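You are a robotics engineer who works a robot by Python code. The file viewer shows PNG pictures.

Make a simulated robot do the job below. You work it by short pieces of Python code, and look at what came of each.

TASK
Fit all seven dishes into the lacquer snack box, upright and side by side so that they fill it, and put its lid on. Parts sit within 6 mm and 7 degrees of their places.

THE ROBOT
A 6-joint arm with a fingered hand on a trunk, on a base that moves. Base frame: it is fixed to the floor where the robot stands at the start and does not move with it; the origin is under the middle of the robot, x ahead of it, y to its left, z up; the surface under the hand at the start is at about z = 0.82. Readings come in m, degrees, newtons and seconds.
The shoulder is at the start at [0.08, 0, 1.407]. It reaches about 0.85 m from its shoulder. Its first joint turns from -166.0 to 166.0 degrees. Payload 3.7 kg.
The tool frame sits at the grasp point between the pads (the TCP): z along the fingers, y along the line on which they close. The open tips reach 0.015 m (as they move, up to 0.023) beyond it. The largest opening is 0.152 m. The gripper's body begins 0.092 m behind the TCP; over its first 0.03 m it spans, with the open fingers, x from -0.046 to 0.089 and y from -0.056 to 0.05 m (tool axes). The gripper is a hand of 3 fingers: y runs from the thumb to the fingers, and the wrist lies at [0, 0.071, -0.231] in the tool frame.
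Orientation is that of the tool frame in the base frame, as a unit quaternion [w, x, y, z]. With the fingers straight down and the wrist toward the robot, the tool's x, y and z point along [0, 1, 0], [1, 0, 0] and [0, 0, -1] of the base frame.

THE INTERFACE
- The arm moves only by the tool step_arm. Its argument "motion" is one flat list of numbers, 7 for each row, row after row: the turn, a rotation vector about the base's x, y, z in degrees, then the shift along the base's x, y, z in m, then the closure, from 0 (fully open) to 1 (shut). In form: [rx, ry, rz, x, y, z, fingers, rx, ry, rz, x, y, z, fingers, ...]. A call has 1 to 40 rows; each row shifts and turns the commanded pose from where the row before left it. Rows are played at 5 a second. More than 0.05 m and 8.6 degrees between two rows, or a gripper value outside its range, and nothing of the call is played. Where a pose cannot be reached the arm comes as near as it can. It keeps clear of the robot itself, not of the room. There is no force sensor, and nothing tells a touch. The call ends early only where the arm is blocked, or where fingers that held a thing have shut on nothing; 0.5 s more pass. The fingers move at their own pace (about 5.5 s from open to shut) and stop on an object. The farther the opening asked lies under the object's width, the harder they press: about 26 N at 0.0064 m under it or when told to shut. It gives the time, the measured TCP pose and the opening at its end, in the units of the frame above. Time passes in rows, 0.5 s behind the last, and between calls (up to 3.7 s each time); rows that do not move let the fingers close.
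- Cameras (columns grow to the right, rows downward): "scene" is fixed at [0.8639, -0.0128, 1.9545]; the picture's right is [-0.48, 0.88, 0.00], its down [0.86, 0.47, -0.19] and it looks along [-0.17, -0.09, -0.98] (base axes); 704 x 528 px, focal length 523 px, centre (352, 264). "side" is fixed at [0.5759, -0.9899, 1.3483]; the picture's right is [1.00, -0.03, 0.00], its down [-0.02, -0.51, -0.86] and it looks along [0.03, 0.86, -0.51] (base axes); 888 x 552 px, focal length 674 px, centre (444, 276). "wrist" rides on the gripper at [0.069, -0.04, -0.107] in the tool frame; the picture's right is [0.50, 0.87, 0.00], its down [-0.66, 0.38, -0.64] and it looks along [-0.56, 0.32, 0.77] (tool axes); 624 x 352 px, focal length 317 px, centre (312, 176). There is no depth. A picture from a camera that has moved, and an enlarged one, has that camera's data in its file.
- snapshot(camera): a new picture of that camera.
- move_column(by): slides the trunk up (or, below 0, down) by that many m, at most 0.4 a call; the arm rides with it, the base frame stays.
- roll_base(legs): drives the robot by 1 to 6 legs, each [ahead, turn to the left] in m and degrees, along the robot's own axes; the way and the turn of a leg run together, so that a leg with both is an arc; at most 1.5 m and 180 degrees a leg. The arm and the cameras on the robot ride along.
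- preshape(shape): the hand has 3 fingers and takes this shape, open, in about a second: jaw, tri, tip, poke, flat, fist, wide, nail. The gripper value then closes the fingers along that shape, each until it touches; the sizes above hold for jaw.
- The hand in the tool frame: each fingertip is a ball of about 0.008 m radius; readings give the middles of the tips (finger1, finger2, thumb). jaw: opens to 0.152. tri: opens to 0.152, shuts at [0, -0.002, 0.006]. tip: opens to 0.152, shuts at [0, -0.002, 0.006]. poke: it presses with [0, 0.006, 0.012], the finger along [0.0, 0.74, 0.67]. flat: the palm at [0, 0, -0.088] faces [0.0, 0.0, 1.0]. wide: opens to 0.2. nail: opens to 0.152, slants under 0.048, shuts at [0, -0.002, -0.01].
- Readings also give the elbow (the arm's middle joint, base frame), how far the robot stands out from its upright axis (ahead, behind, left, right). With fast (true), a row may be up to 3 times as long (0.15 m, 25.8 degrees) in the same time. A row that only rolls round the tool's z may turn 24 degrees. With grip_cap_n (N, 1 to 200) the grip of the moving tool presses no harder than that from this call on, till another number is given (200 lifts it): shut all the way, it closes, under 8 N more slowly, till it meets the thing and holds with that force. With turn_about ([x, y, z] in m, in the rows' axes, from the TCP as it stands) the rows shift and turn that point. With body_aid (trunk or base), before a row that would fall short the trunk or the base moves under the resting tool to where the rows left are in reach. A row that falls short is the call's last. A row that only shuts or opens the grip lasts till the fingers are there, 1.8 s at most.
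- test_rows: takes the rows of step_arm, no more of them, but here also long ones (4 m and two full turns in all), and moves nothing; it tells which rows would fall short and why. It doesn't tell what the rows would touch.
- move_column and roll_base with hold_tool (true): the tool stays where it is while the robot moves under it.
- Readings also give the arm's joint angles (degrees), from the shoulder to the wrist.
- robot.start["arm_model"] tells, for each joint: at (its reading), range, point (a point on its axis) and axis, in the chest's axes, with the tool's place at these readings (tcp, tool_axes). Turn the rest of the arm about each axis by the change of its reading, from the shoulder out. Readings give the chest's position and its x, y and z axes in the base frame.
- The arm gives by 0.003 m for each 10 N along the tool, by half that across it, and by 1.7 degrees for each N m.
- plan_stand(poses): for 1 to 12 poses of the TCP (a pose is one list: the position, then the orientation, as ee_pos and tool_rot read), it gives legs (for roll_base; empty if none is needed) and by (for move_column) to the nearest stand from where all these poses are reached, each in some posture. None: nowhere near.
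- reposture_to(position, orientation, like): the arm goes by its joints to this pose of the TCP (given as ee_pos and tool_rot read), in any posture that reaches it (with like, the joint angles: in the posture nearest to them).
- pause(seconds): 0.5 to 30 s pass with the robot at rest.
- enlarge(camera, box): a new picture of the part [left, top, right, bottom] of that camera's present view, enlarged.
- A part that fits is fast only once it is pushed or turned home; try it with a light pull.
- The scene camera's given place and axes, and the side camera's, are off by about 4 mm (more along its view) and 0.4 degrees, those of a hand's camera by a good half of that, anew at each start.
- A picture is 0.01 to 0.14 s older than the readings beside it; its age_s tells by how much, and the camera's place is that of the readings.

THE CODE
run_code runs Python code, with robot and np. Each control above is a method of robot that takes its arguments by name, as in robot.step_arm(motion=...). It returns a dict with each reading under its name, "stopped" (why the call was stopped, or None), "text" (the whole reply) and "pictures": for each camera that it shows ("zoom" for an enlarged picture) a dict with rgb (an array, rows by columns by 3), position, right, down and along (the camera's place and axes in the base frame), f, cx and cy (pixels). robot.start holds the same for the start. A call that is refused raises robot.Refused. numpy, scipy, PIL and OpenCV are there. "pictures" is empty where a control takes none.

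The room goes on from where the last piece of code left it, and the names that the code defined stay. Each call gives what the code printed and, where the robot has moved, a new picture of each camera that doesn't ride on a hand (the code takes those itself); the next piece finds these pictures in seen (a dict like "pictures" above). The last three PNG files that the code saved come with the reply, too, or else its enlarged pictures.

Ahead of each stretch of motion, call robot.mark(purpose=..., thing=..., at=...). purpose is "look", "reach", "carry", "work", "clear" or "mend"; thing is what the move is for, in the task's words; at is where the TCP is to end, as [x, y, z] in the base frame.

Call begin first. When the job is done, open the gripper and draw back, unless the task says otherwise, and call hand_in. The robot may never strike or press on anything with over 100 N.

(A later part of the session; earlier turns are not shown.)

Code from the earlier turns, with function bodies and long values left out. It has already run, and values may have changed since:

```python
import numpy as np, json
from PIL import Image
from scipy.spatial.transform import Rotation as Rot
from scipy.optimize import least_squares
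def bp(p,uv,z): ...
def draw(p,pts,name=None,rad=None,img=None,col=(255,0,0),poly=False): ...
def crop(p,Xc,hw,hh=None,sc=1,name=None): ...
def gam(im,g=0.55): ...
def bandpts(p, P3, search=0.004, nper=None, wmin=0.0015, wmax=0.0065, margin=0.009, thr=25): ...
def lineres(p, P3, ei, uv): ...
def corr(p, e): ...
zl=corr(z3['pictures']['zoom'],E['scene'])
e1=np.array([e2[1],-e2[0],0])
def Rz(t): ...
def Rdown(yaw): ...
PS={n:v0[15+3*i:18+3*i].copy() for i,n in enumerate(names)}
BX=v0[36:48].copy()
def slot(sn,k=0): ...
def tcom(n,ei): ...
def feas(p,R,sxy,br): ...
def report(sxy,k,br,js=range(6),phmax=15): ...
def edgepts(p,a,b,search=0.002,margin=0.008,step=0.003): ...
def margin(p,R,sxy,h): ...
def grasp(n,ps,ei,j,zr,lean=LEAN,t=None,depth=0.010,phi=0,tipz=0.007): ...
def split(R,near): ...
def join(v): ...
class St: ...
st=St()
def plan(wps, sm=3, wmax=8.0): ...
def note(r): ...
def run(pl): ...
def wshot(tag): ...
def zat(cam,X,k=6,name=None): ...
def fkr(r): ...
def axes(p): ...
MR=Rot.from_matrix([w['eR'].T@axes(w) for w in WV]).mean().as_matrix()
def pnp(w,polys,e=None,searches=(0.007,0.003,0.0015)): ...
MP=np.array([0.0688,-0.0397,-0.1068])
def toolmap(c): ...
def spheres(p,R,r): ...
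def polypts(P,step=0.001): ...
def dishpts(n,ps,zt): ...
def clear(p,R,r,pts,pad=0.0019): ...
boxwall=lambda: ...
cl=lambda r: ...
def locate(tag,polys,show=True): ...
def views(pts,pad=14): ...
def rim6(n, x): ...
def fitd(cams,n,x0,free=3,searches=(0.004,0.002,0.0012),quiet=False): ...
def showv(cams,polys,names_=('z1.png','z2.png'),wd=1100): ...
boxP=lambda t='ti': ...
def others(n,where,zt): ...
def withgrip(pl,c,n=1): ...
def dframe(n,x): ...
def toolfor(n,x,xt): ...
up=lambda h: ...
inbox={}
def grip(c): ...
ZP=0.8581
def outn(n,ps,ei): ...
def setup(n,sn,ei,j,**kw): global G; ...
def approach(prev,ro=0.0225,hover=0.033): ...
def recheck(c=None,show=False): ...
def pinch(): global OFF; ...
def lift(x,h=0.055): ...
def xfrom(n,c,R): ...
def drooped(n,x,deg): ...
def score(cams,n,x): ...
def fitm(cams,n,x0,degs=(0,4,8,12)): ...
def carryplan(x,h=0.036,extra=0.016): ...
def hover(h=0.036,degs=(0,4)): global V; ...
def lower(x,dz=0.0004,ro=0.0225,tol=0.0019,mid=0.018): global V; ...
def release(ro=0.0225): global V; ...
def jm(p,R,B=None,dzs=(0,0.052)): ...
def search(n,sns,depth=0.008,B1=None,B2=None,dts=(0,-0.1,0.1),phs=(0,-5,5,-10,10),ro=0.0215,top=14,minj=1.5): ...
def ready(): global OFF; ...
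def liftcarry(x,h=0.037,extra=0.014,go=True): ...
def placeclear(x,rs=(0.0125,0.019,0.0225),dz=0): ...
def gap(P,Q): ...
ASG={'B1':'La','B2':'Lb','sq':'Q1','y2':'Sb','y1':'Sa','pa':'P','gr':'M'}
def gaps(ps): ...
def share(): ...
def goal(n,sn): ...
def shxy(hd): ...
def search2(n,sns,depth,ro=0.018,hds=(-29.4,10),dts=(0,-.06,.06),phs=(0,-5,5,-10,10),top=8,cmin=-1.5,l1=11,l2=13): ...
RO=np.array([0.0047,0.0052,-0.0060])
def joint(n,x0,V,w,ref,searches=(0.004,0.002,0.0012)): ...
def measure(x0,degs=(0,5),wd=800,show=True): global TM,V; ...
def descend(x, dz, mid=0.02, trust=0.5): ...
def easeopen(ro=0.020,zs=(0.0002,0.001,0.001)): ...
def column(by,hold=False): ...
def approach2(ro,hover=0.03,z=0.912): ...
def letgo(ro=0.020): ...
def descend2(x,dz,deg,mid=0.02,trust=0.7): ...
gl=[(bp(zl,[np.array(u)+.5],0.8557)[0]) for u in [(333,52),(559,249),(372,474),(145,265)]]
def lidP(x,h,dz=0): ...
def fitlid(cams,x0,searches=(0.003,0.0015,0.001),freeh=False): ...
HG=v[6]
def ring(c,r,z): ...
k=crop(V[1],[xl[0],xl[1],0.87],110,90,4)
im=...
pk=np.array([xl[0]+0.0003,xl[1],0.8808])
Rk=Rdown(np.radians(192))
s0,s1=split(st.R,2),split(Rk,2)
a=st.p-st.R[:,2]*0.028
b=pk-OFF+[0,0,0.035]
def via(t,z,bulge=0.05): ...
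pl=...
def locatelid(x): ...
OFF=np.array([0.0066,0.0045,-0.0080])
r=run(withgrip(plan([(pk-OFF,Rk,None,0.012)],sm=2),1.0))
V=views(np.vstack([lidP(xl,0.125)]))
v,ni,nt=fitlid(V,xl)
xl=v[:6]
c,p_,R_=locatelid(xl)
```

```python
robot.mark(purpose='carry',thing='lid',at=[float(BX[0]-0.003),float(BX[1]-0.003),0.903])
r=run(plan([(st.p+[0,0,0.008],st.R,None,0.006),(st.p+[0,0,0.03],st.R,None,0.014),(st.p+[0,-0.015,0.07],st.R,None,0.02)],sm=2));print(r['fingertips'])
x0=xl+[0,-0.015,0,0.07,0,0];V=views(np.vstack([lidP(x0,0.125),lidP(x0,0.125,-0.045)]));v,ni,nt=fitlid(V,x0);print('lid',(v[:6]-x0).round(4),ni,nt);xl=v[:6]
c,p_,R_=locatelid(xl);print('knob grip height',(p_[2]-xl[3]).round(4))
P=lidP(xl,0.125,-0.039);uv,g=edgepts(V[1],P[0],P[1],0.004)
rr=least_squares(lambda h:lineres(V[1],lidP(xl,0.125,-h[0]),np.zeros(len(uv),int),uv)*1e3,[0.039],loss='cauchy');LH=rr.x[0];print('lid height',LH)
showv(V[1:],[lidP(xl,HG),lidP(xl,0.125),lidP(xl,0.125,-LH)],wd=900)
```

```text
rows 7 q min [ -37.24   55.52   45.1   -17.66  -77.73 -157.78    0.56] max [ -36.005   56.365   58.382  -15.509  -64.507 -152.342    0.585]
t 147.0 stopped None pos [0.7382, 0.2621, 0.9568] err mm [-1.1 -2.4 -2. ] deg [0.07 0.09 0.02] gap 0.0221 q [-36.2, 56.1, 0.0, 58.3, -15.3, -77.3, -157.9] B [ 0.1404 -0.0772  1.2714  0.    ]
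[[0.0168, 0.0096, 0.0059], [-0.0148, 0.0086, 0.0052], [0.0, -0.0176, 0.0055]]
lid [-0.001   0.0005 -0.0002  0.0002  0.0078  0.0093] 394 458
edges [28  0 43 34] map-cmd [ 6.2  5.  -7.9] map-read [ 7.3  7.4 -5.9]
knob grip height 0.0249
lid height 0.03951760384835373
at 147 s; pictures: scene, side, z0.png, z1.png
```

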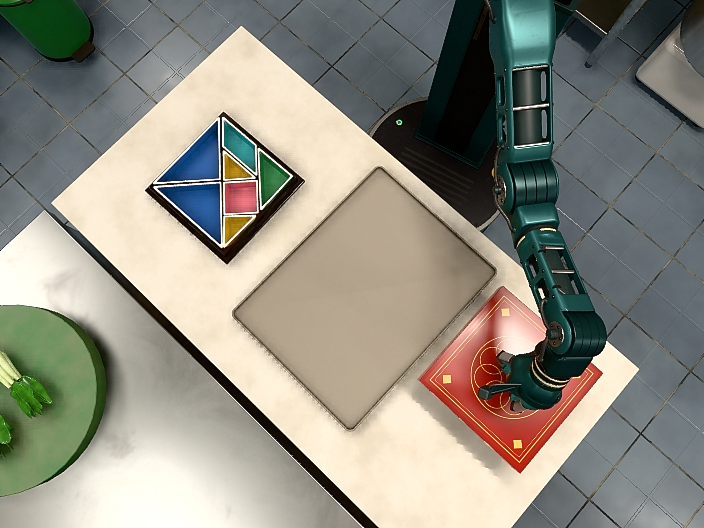

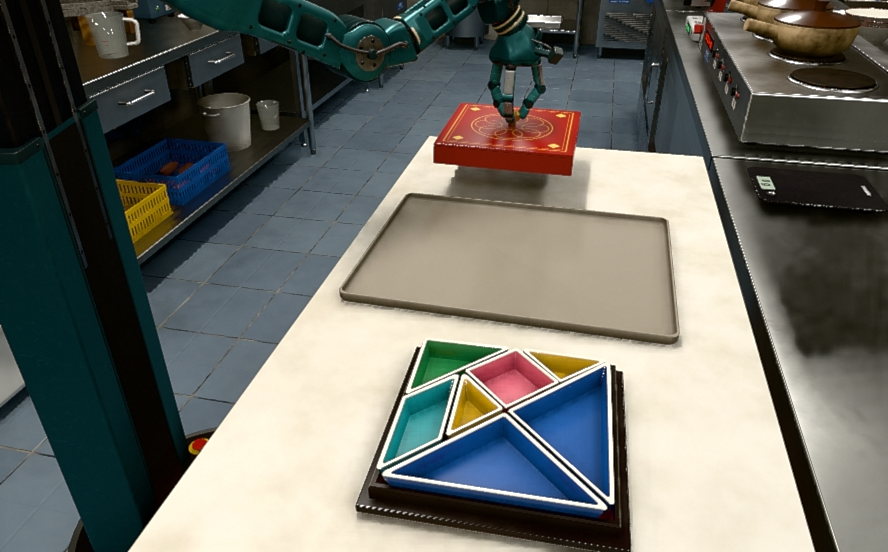

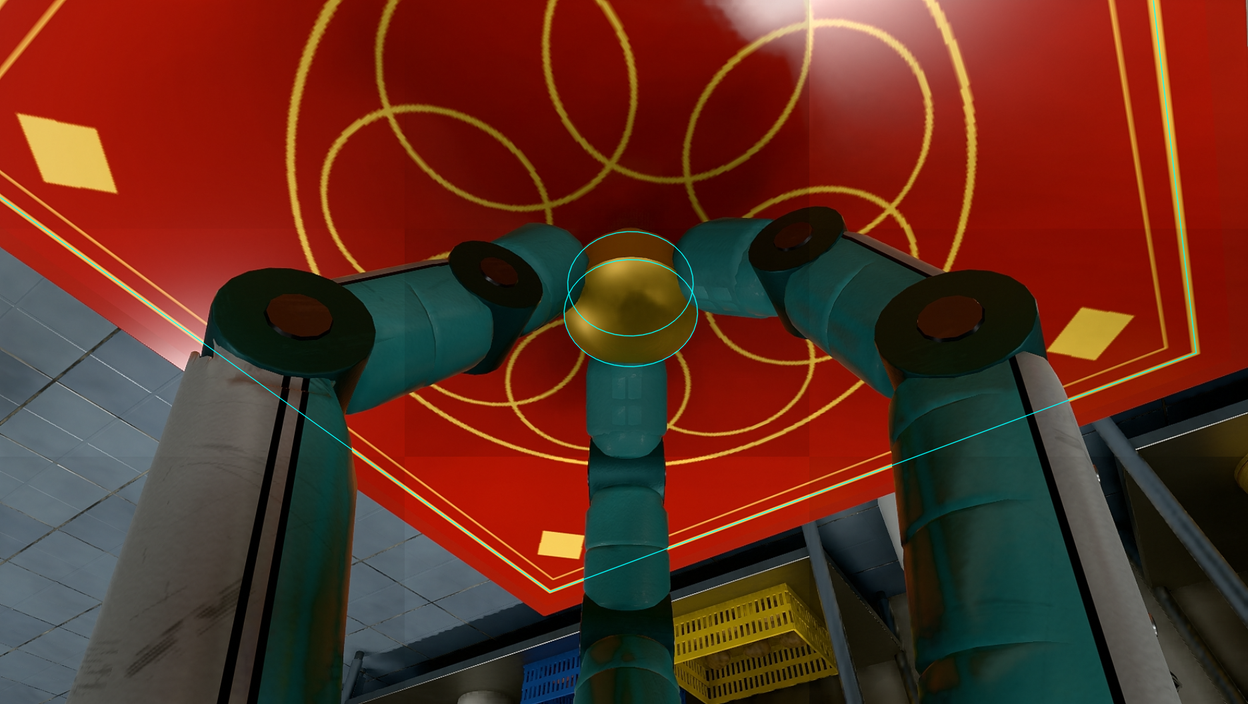

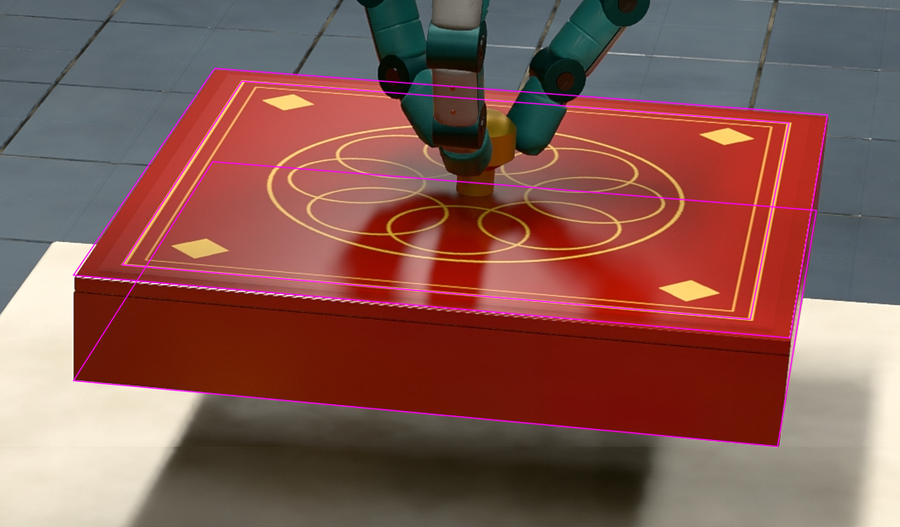

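```python
def lframe(x): return np.array([x[0],x[1],x[3]]),Rot.from_rotvec([x[4],x[5],0]).as_matrix()@Rz(x[2])
def ltool(x,xt):
    c0,R0=lframe(x);c1,R1=lframe(xt);D=R1@R0.T;return c1+D@(st.p+OFF-c0)-OFF,D@st.R
XT=np.r_[BX[:2],BX[2]-np.pi/2,BX[11]+0.040,0,0]
OFF=np.array([0.0062,0.0050,-0.0079])
wps=[]
for t in (0.2,0.4,0.6,0.8,1.0):
    xx=xl+(XT-xl)*t;xx[:2]+=e1[:2]*0.05*4*t*(1-t)+np.array([0.003,0.002])*t;xx[3]=0.925;xx[4:]=0;wps.append((*ltool(xl,xx),None,0.036))
wps.append((*ltool(xl,XT+[0.003,0.002,0,0.035,0,0]),None,0.012))
r=run(plan(wps,sm=4,wmax=6))
def lidmeas(x0):
    global V
    V=views(np.vstack([lidP(x0,0.128),boxP('pl')]),20);v,ni,nt=fitlid(V,x0,searches=(0.004,0.002,0.001))
    print('lid off mm',((v[:6]-x0)[[0,1,3]]*1e3).round(1),'yaw, tilt',np.degrees((v[:6]-x0)[[2,4,5]]).round(2),ni,nt,'z',v[3].round(4))
    showv(V,[lidP(v,HG),lidP(v,0.125),lidP(v,0.125,-0.04),boxP('co')],wd=900);return v[:6]
xl=lidmeas(XT+up(0.035))
```

```text
rows 26 q min [ -35.64   40.41   59.47  -25.09  -97.65 -157.77    0.47] max [  36.255   55.866   92.764  -15.619  -78.344 -146.205    0.56 ]
t 152.8 stopped None pos [0.6541, -0.4591, 0.9373] err mm [-1.3 -3.2 -1.2] deg [0.1  0.26 0.39] gap 0.022 q [36.0, 48.1, 0.0, 71.0, -25.0, -86.7, -146.3] B [ 0.1386 -0.0792  1.2723  0.    ]
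lid off mm [-1.5 -2.1  0.5] yaw, tilt [0.18 0.22 0.05] 303 393 z 0.9063
at 153 s; pictures: scene, side, z1.png, z2.png
```

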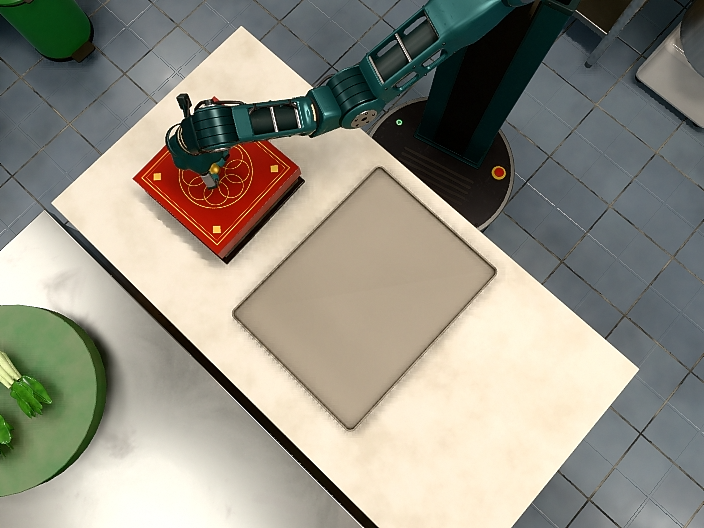

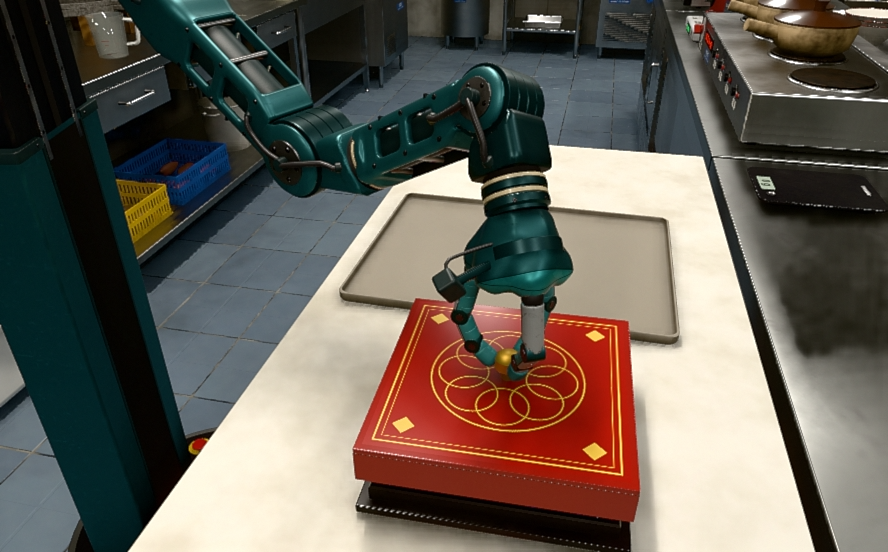

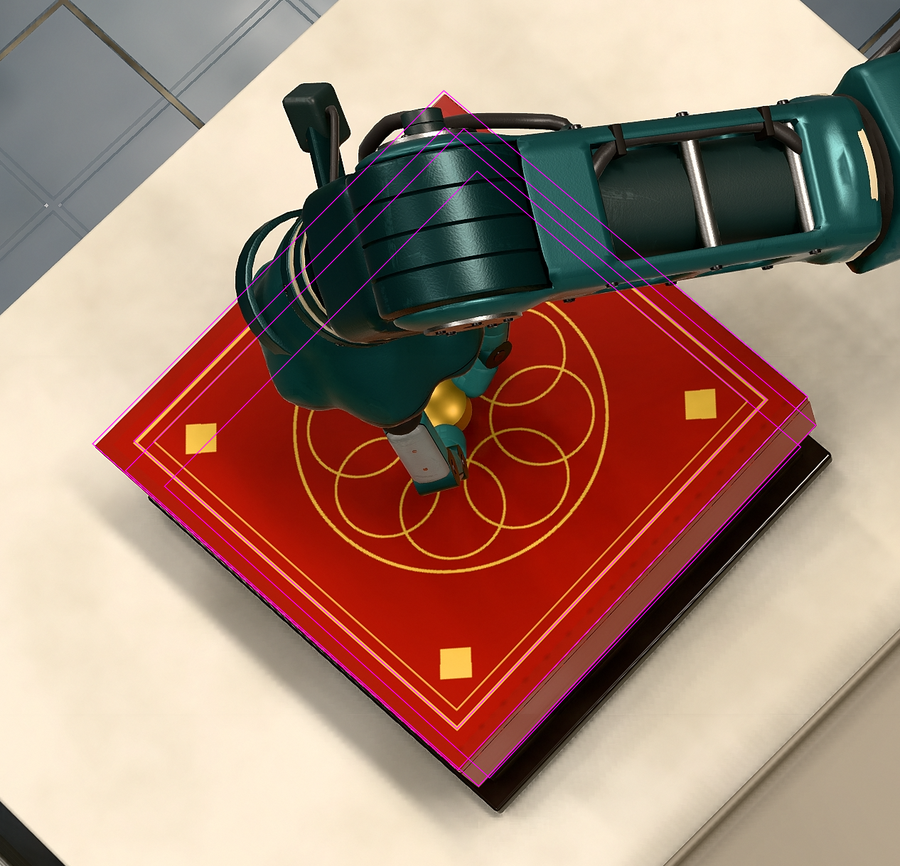

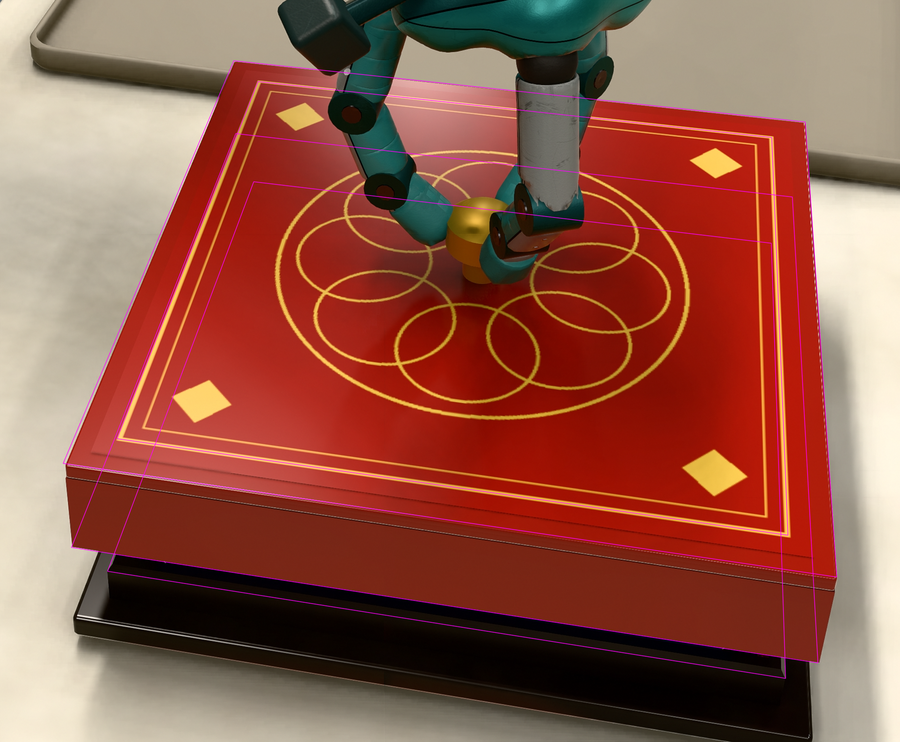

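```python
r=run(plan([(*ltool(xl,XT+[-0.0002,-0.0004,0,0.0195,0,0]),None,0.007)],sm=1.5))
xl=lidmeas(XT+up(0.0195))
if np.abs(xl-XT)[:2].max()<0.0013 and abs(np.degrees(xl[2]-XT[2]))<0.4:
    r=run(plan([(*ltool(xl,XT+up(0.012)),None,0.005),(*ltool(xl,XT+up(0.0)),None,0.005)],sm=2));print(r['fingertips'])
    xl=lidmeas(XT)
```

```text
rows 4 q min [  35.63   46.59   70.72  -25.72  -87.04 -145.7     0.53] max [  35.917   47.658   71.746  -25.309  -85.159 -144.436    0.534]
t 154.3 stopped None pos [0.6559, -0.4569, 0.9201] err mm [-0.9 -2.9 -2.4] deg [0.1  0.17 0.46] gap 0.0225 q [35.7, 46.5, 0.0, 70.4, -25.4, -84.5, -145.1] B [ 0.1385 -0.0792  1.2723  0.    ]
lid off mm [-0.5  0.   0.1] yaw, tilt [ 0.2  -0.45 -0.17] 304 414 z 0.8903
rows 6 q min [  35.64   45.88   67.87  -25.7   -84.99 -144.3     0.54] max [  35.706   46.599   70.43   -25.63   -82.401 -142.849    0.541]
t 156.0 stopped None pos [0.6557, -0.4579, 0.9012] err mm [-1.6 -3.6 -1.7] deg [ 0.25 -0.16  0.31] gap 0.0222 q [36.0, 45.7, 0.0, 67.9, -25.1, -81.9, -143.3] B [ 0.1385 -0.0791  1.2723  0.    ]
[[0.0168, 0.0096, 0.0059], [-0.0148, 0.0086, 0.0052], [0.0, -0.0176, 0.0055]]
lid off mm [-0.5 -0.3  0.1] yaw, tilt [-0.29 -0.02 -0.07] 297 398 z 0.8708
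at 156 s; pictures: scene, side, z1.png, z2.png
```

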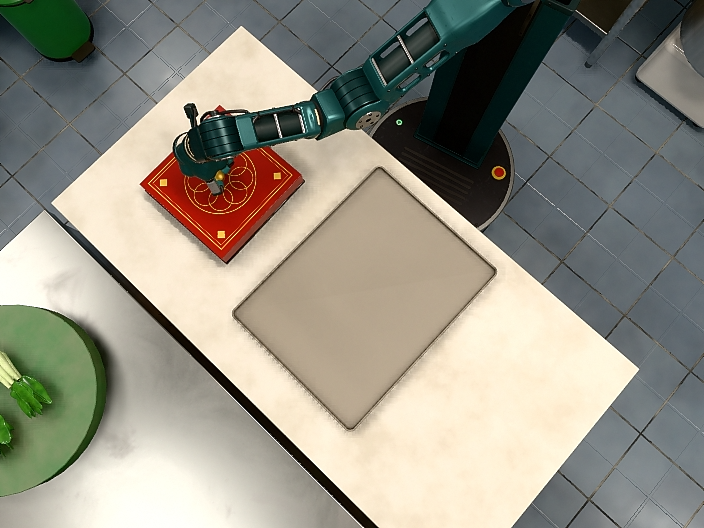

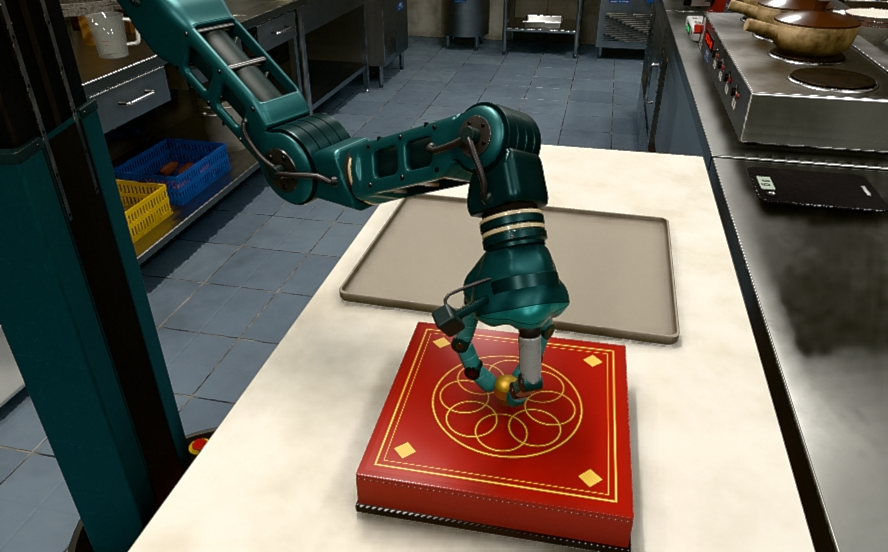

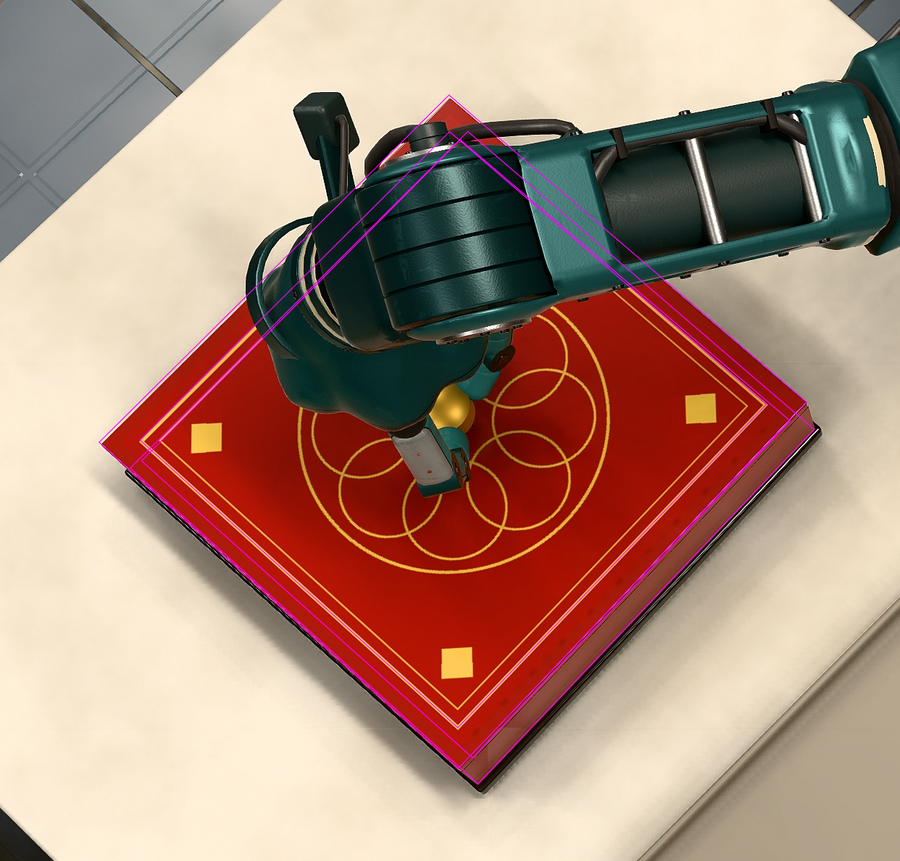

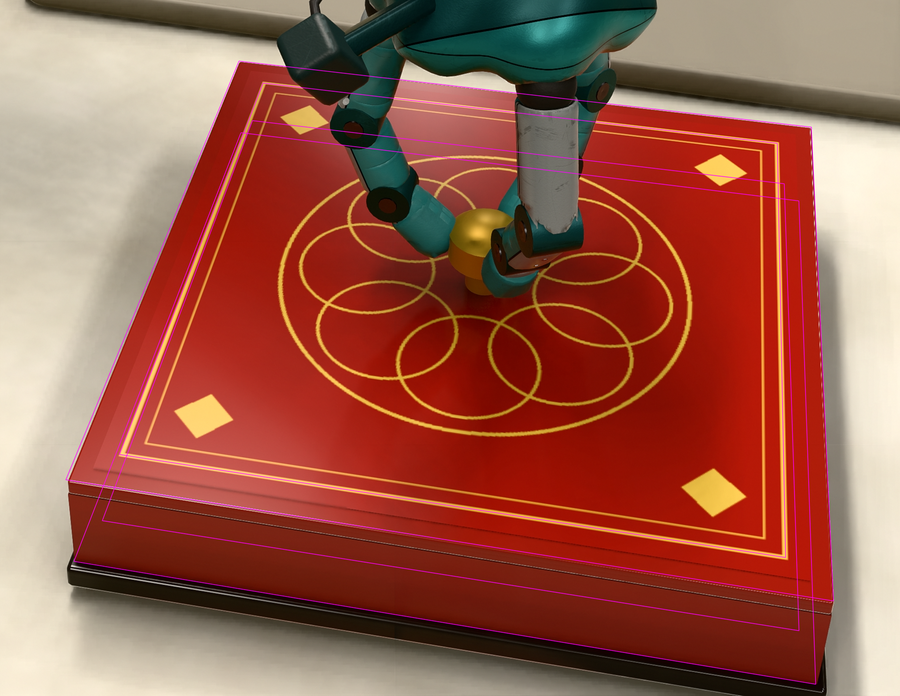

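```python
robot.mark(purpose='work',thing='lid',at=(st.p-[0,0,0.002]).tolist())
r=run(plan([(st.p-[0,0,0.002],st.R,None,0.002)],sm=1));xl=lidmeas(XT)
pe=st.p+[-0.045,0.04,0.12]
robot.mark(purpose='clear',thing='lid',at=pe.tolist())
r=grip(cl(0.030));print(r['fingertips']);assert r['finger_gap']>0.038
r=run(plan([(st.p+[0,0,0.045],st.R,cl(0.036),0.018),(pe,st.R,cl(0.048),0.03)],sm=2))
xl=lidmeas(XT)
Image.fromarray(gam(V[1]['rgb'],0.7)).resize((V[1]['rgb'].shape[1]*5//8,V[1]['rgb'].shape[0]*5//8),Image.LANCZOS).save('z2.png')
```

```text
rows 2 q min [  35.71   45.77   67.62  -25.72  -82.24 -142.78    0.54] max [  35.714   45.831   67.733  -25.711  -82.087 -142.706    0.542]
t 156.9 stopped None pos [0.6586, -0.4563, 0.9007] err mm [ 1.3 -2.  -0.2] deg [ 0.13 -0.17  0.31] gap 0.0222 q [35.9, 45.7, 0.0, 67.5, -25.2, -81.6, -143.1] B [ 0.1379 -0.0793  1.273   0.    ]
lid off mm [ 0.2  0.5 -0.4] yaw, tilt [-0.12 -0.2   0.01] 297 403 z 0.8703
t 158.8 stopped None pos [0.6557, -0.4567, 0.8993] err mm [-1.6 -2.4 -1.6] deg [ 0.25 -0.16  0.31] gap 0.0432 q [35.9, 45.7, 0.0, 67.4, -25.1, -81.4, -143.0] B [ 0.1379 -0.0793  1.2729  0.    ]
[[0.0255, 0.0158, 0.0068], [-0.0263, 0.0161, 0.0063], [-0.0007, -0.0296, 0.0065]]
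rows 9 q min [  34.88   46.07   67.9   -27.33 -107.94 -154.76    0.46] max [  35.658   48.102   94.594  -25.526  -82.626 -142.91     0.541]
t 161.1 stopped None pos [0.6111, -0.4179, 1.0197] err mm [-1.2 -3.6 -1.2] deg [ 0.15 -0.29  0.31] gap 0.079 q [35.3, 47.1, 0.0, 94.8, -26.5, -107.6, -155.1] B [ 0.138  -0.0793  1.2729  0.    ]
lid off mm [ 0.5  1.2 -1.2] yaw, tilt [-0.18 -0.13 -0.08] 371 473 z 0.8696
at 161 s; pictures: scene, side, z1.png, z2.png
```

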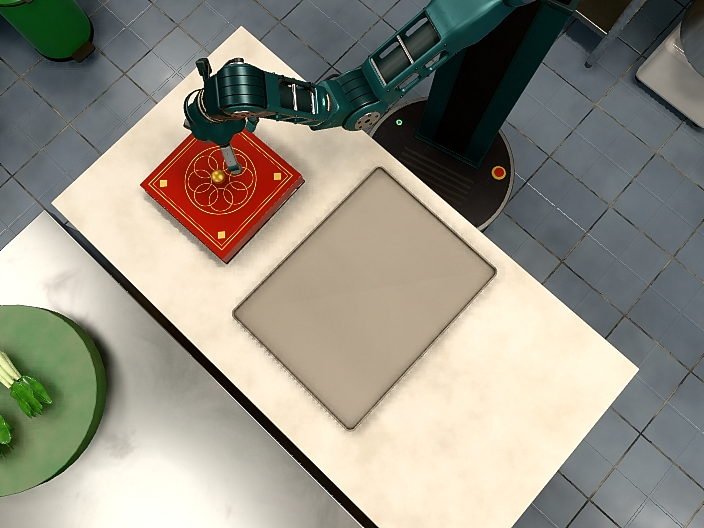

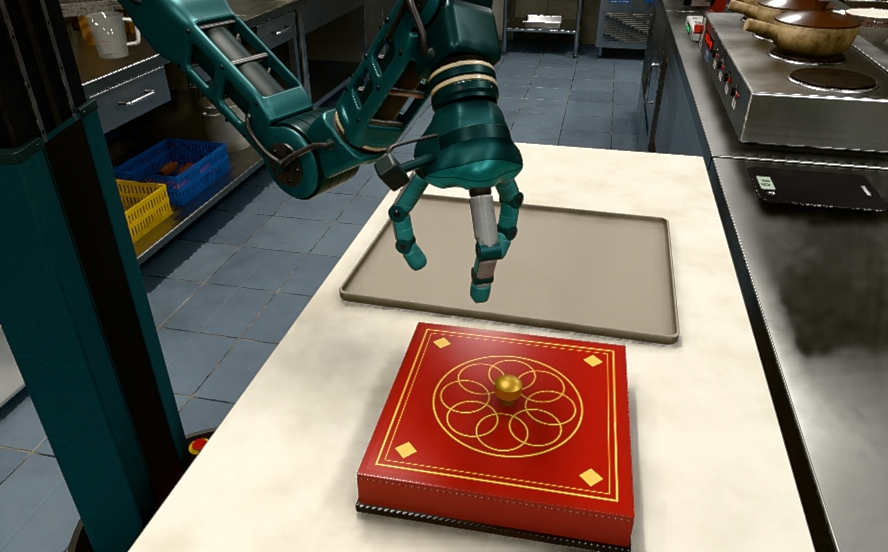

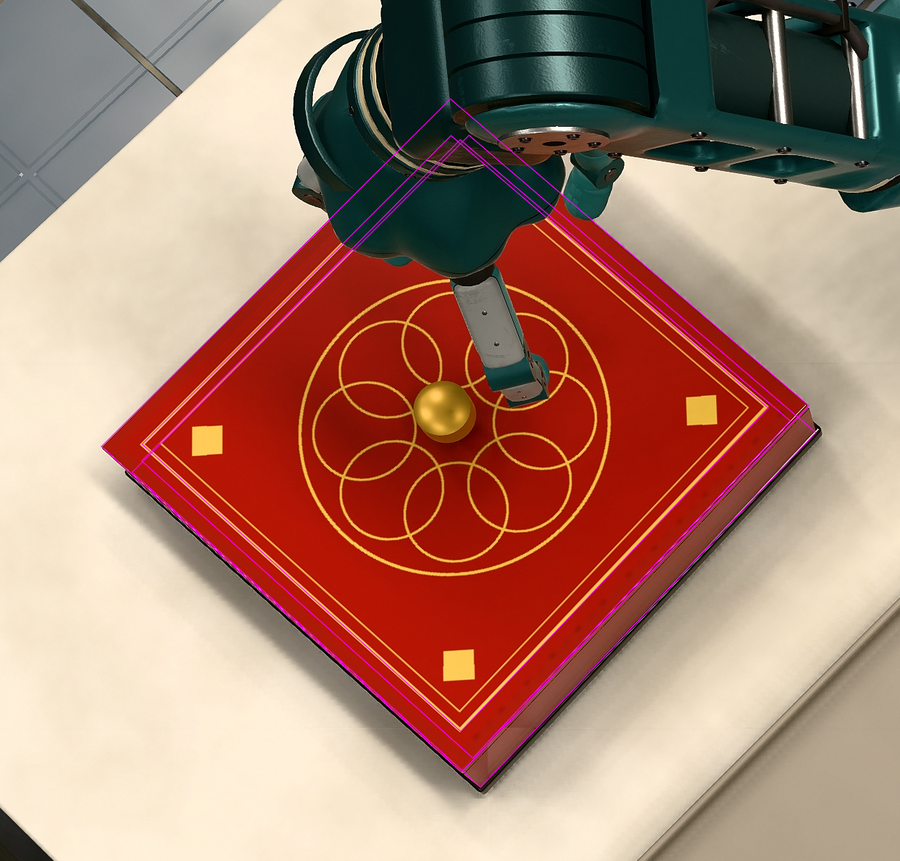

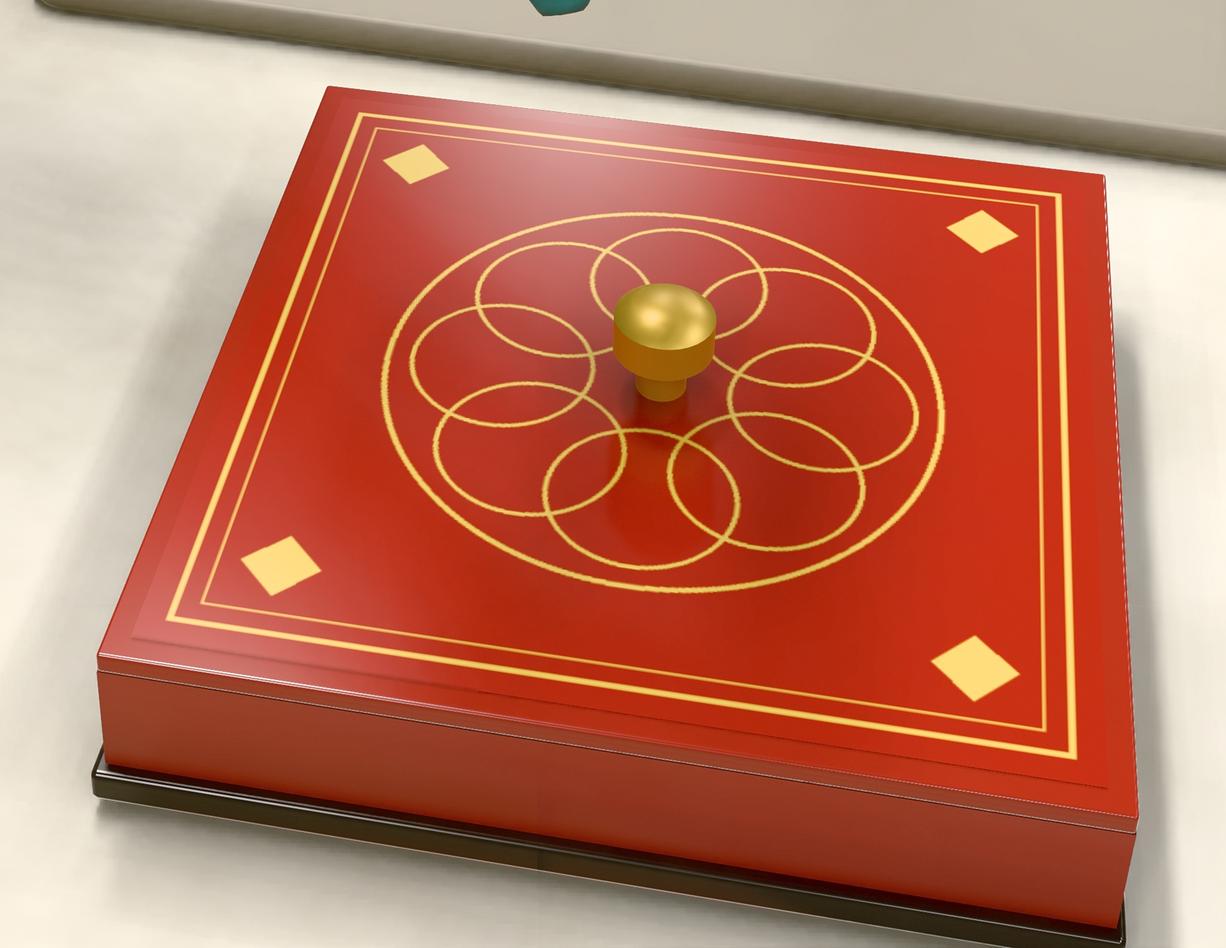

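Request:
hand_in()

```text
Handed in.
```

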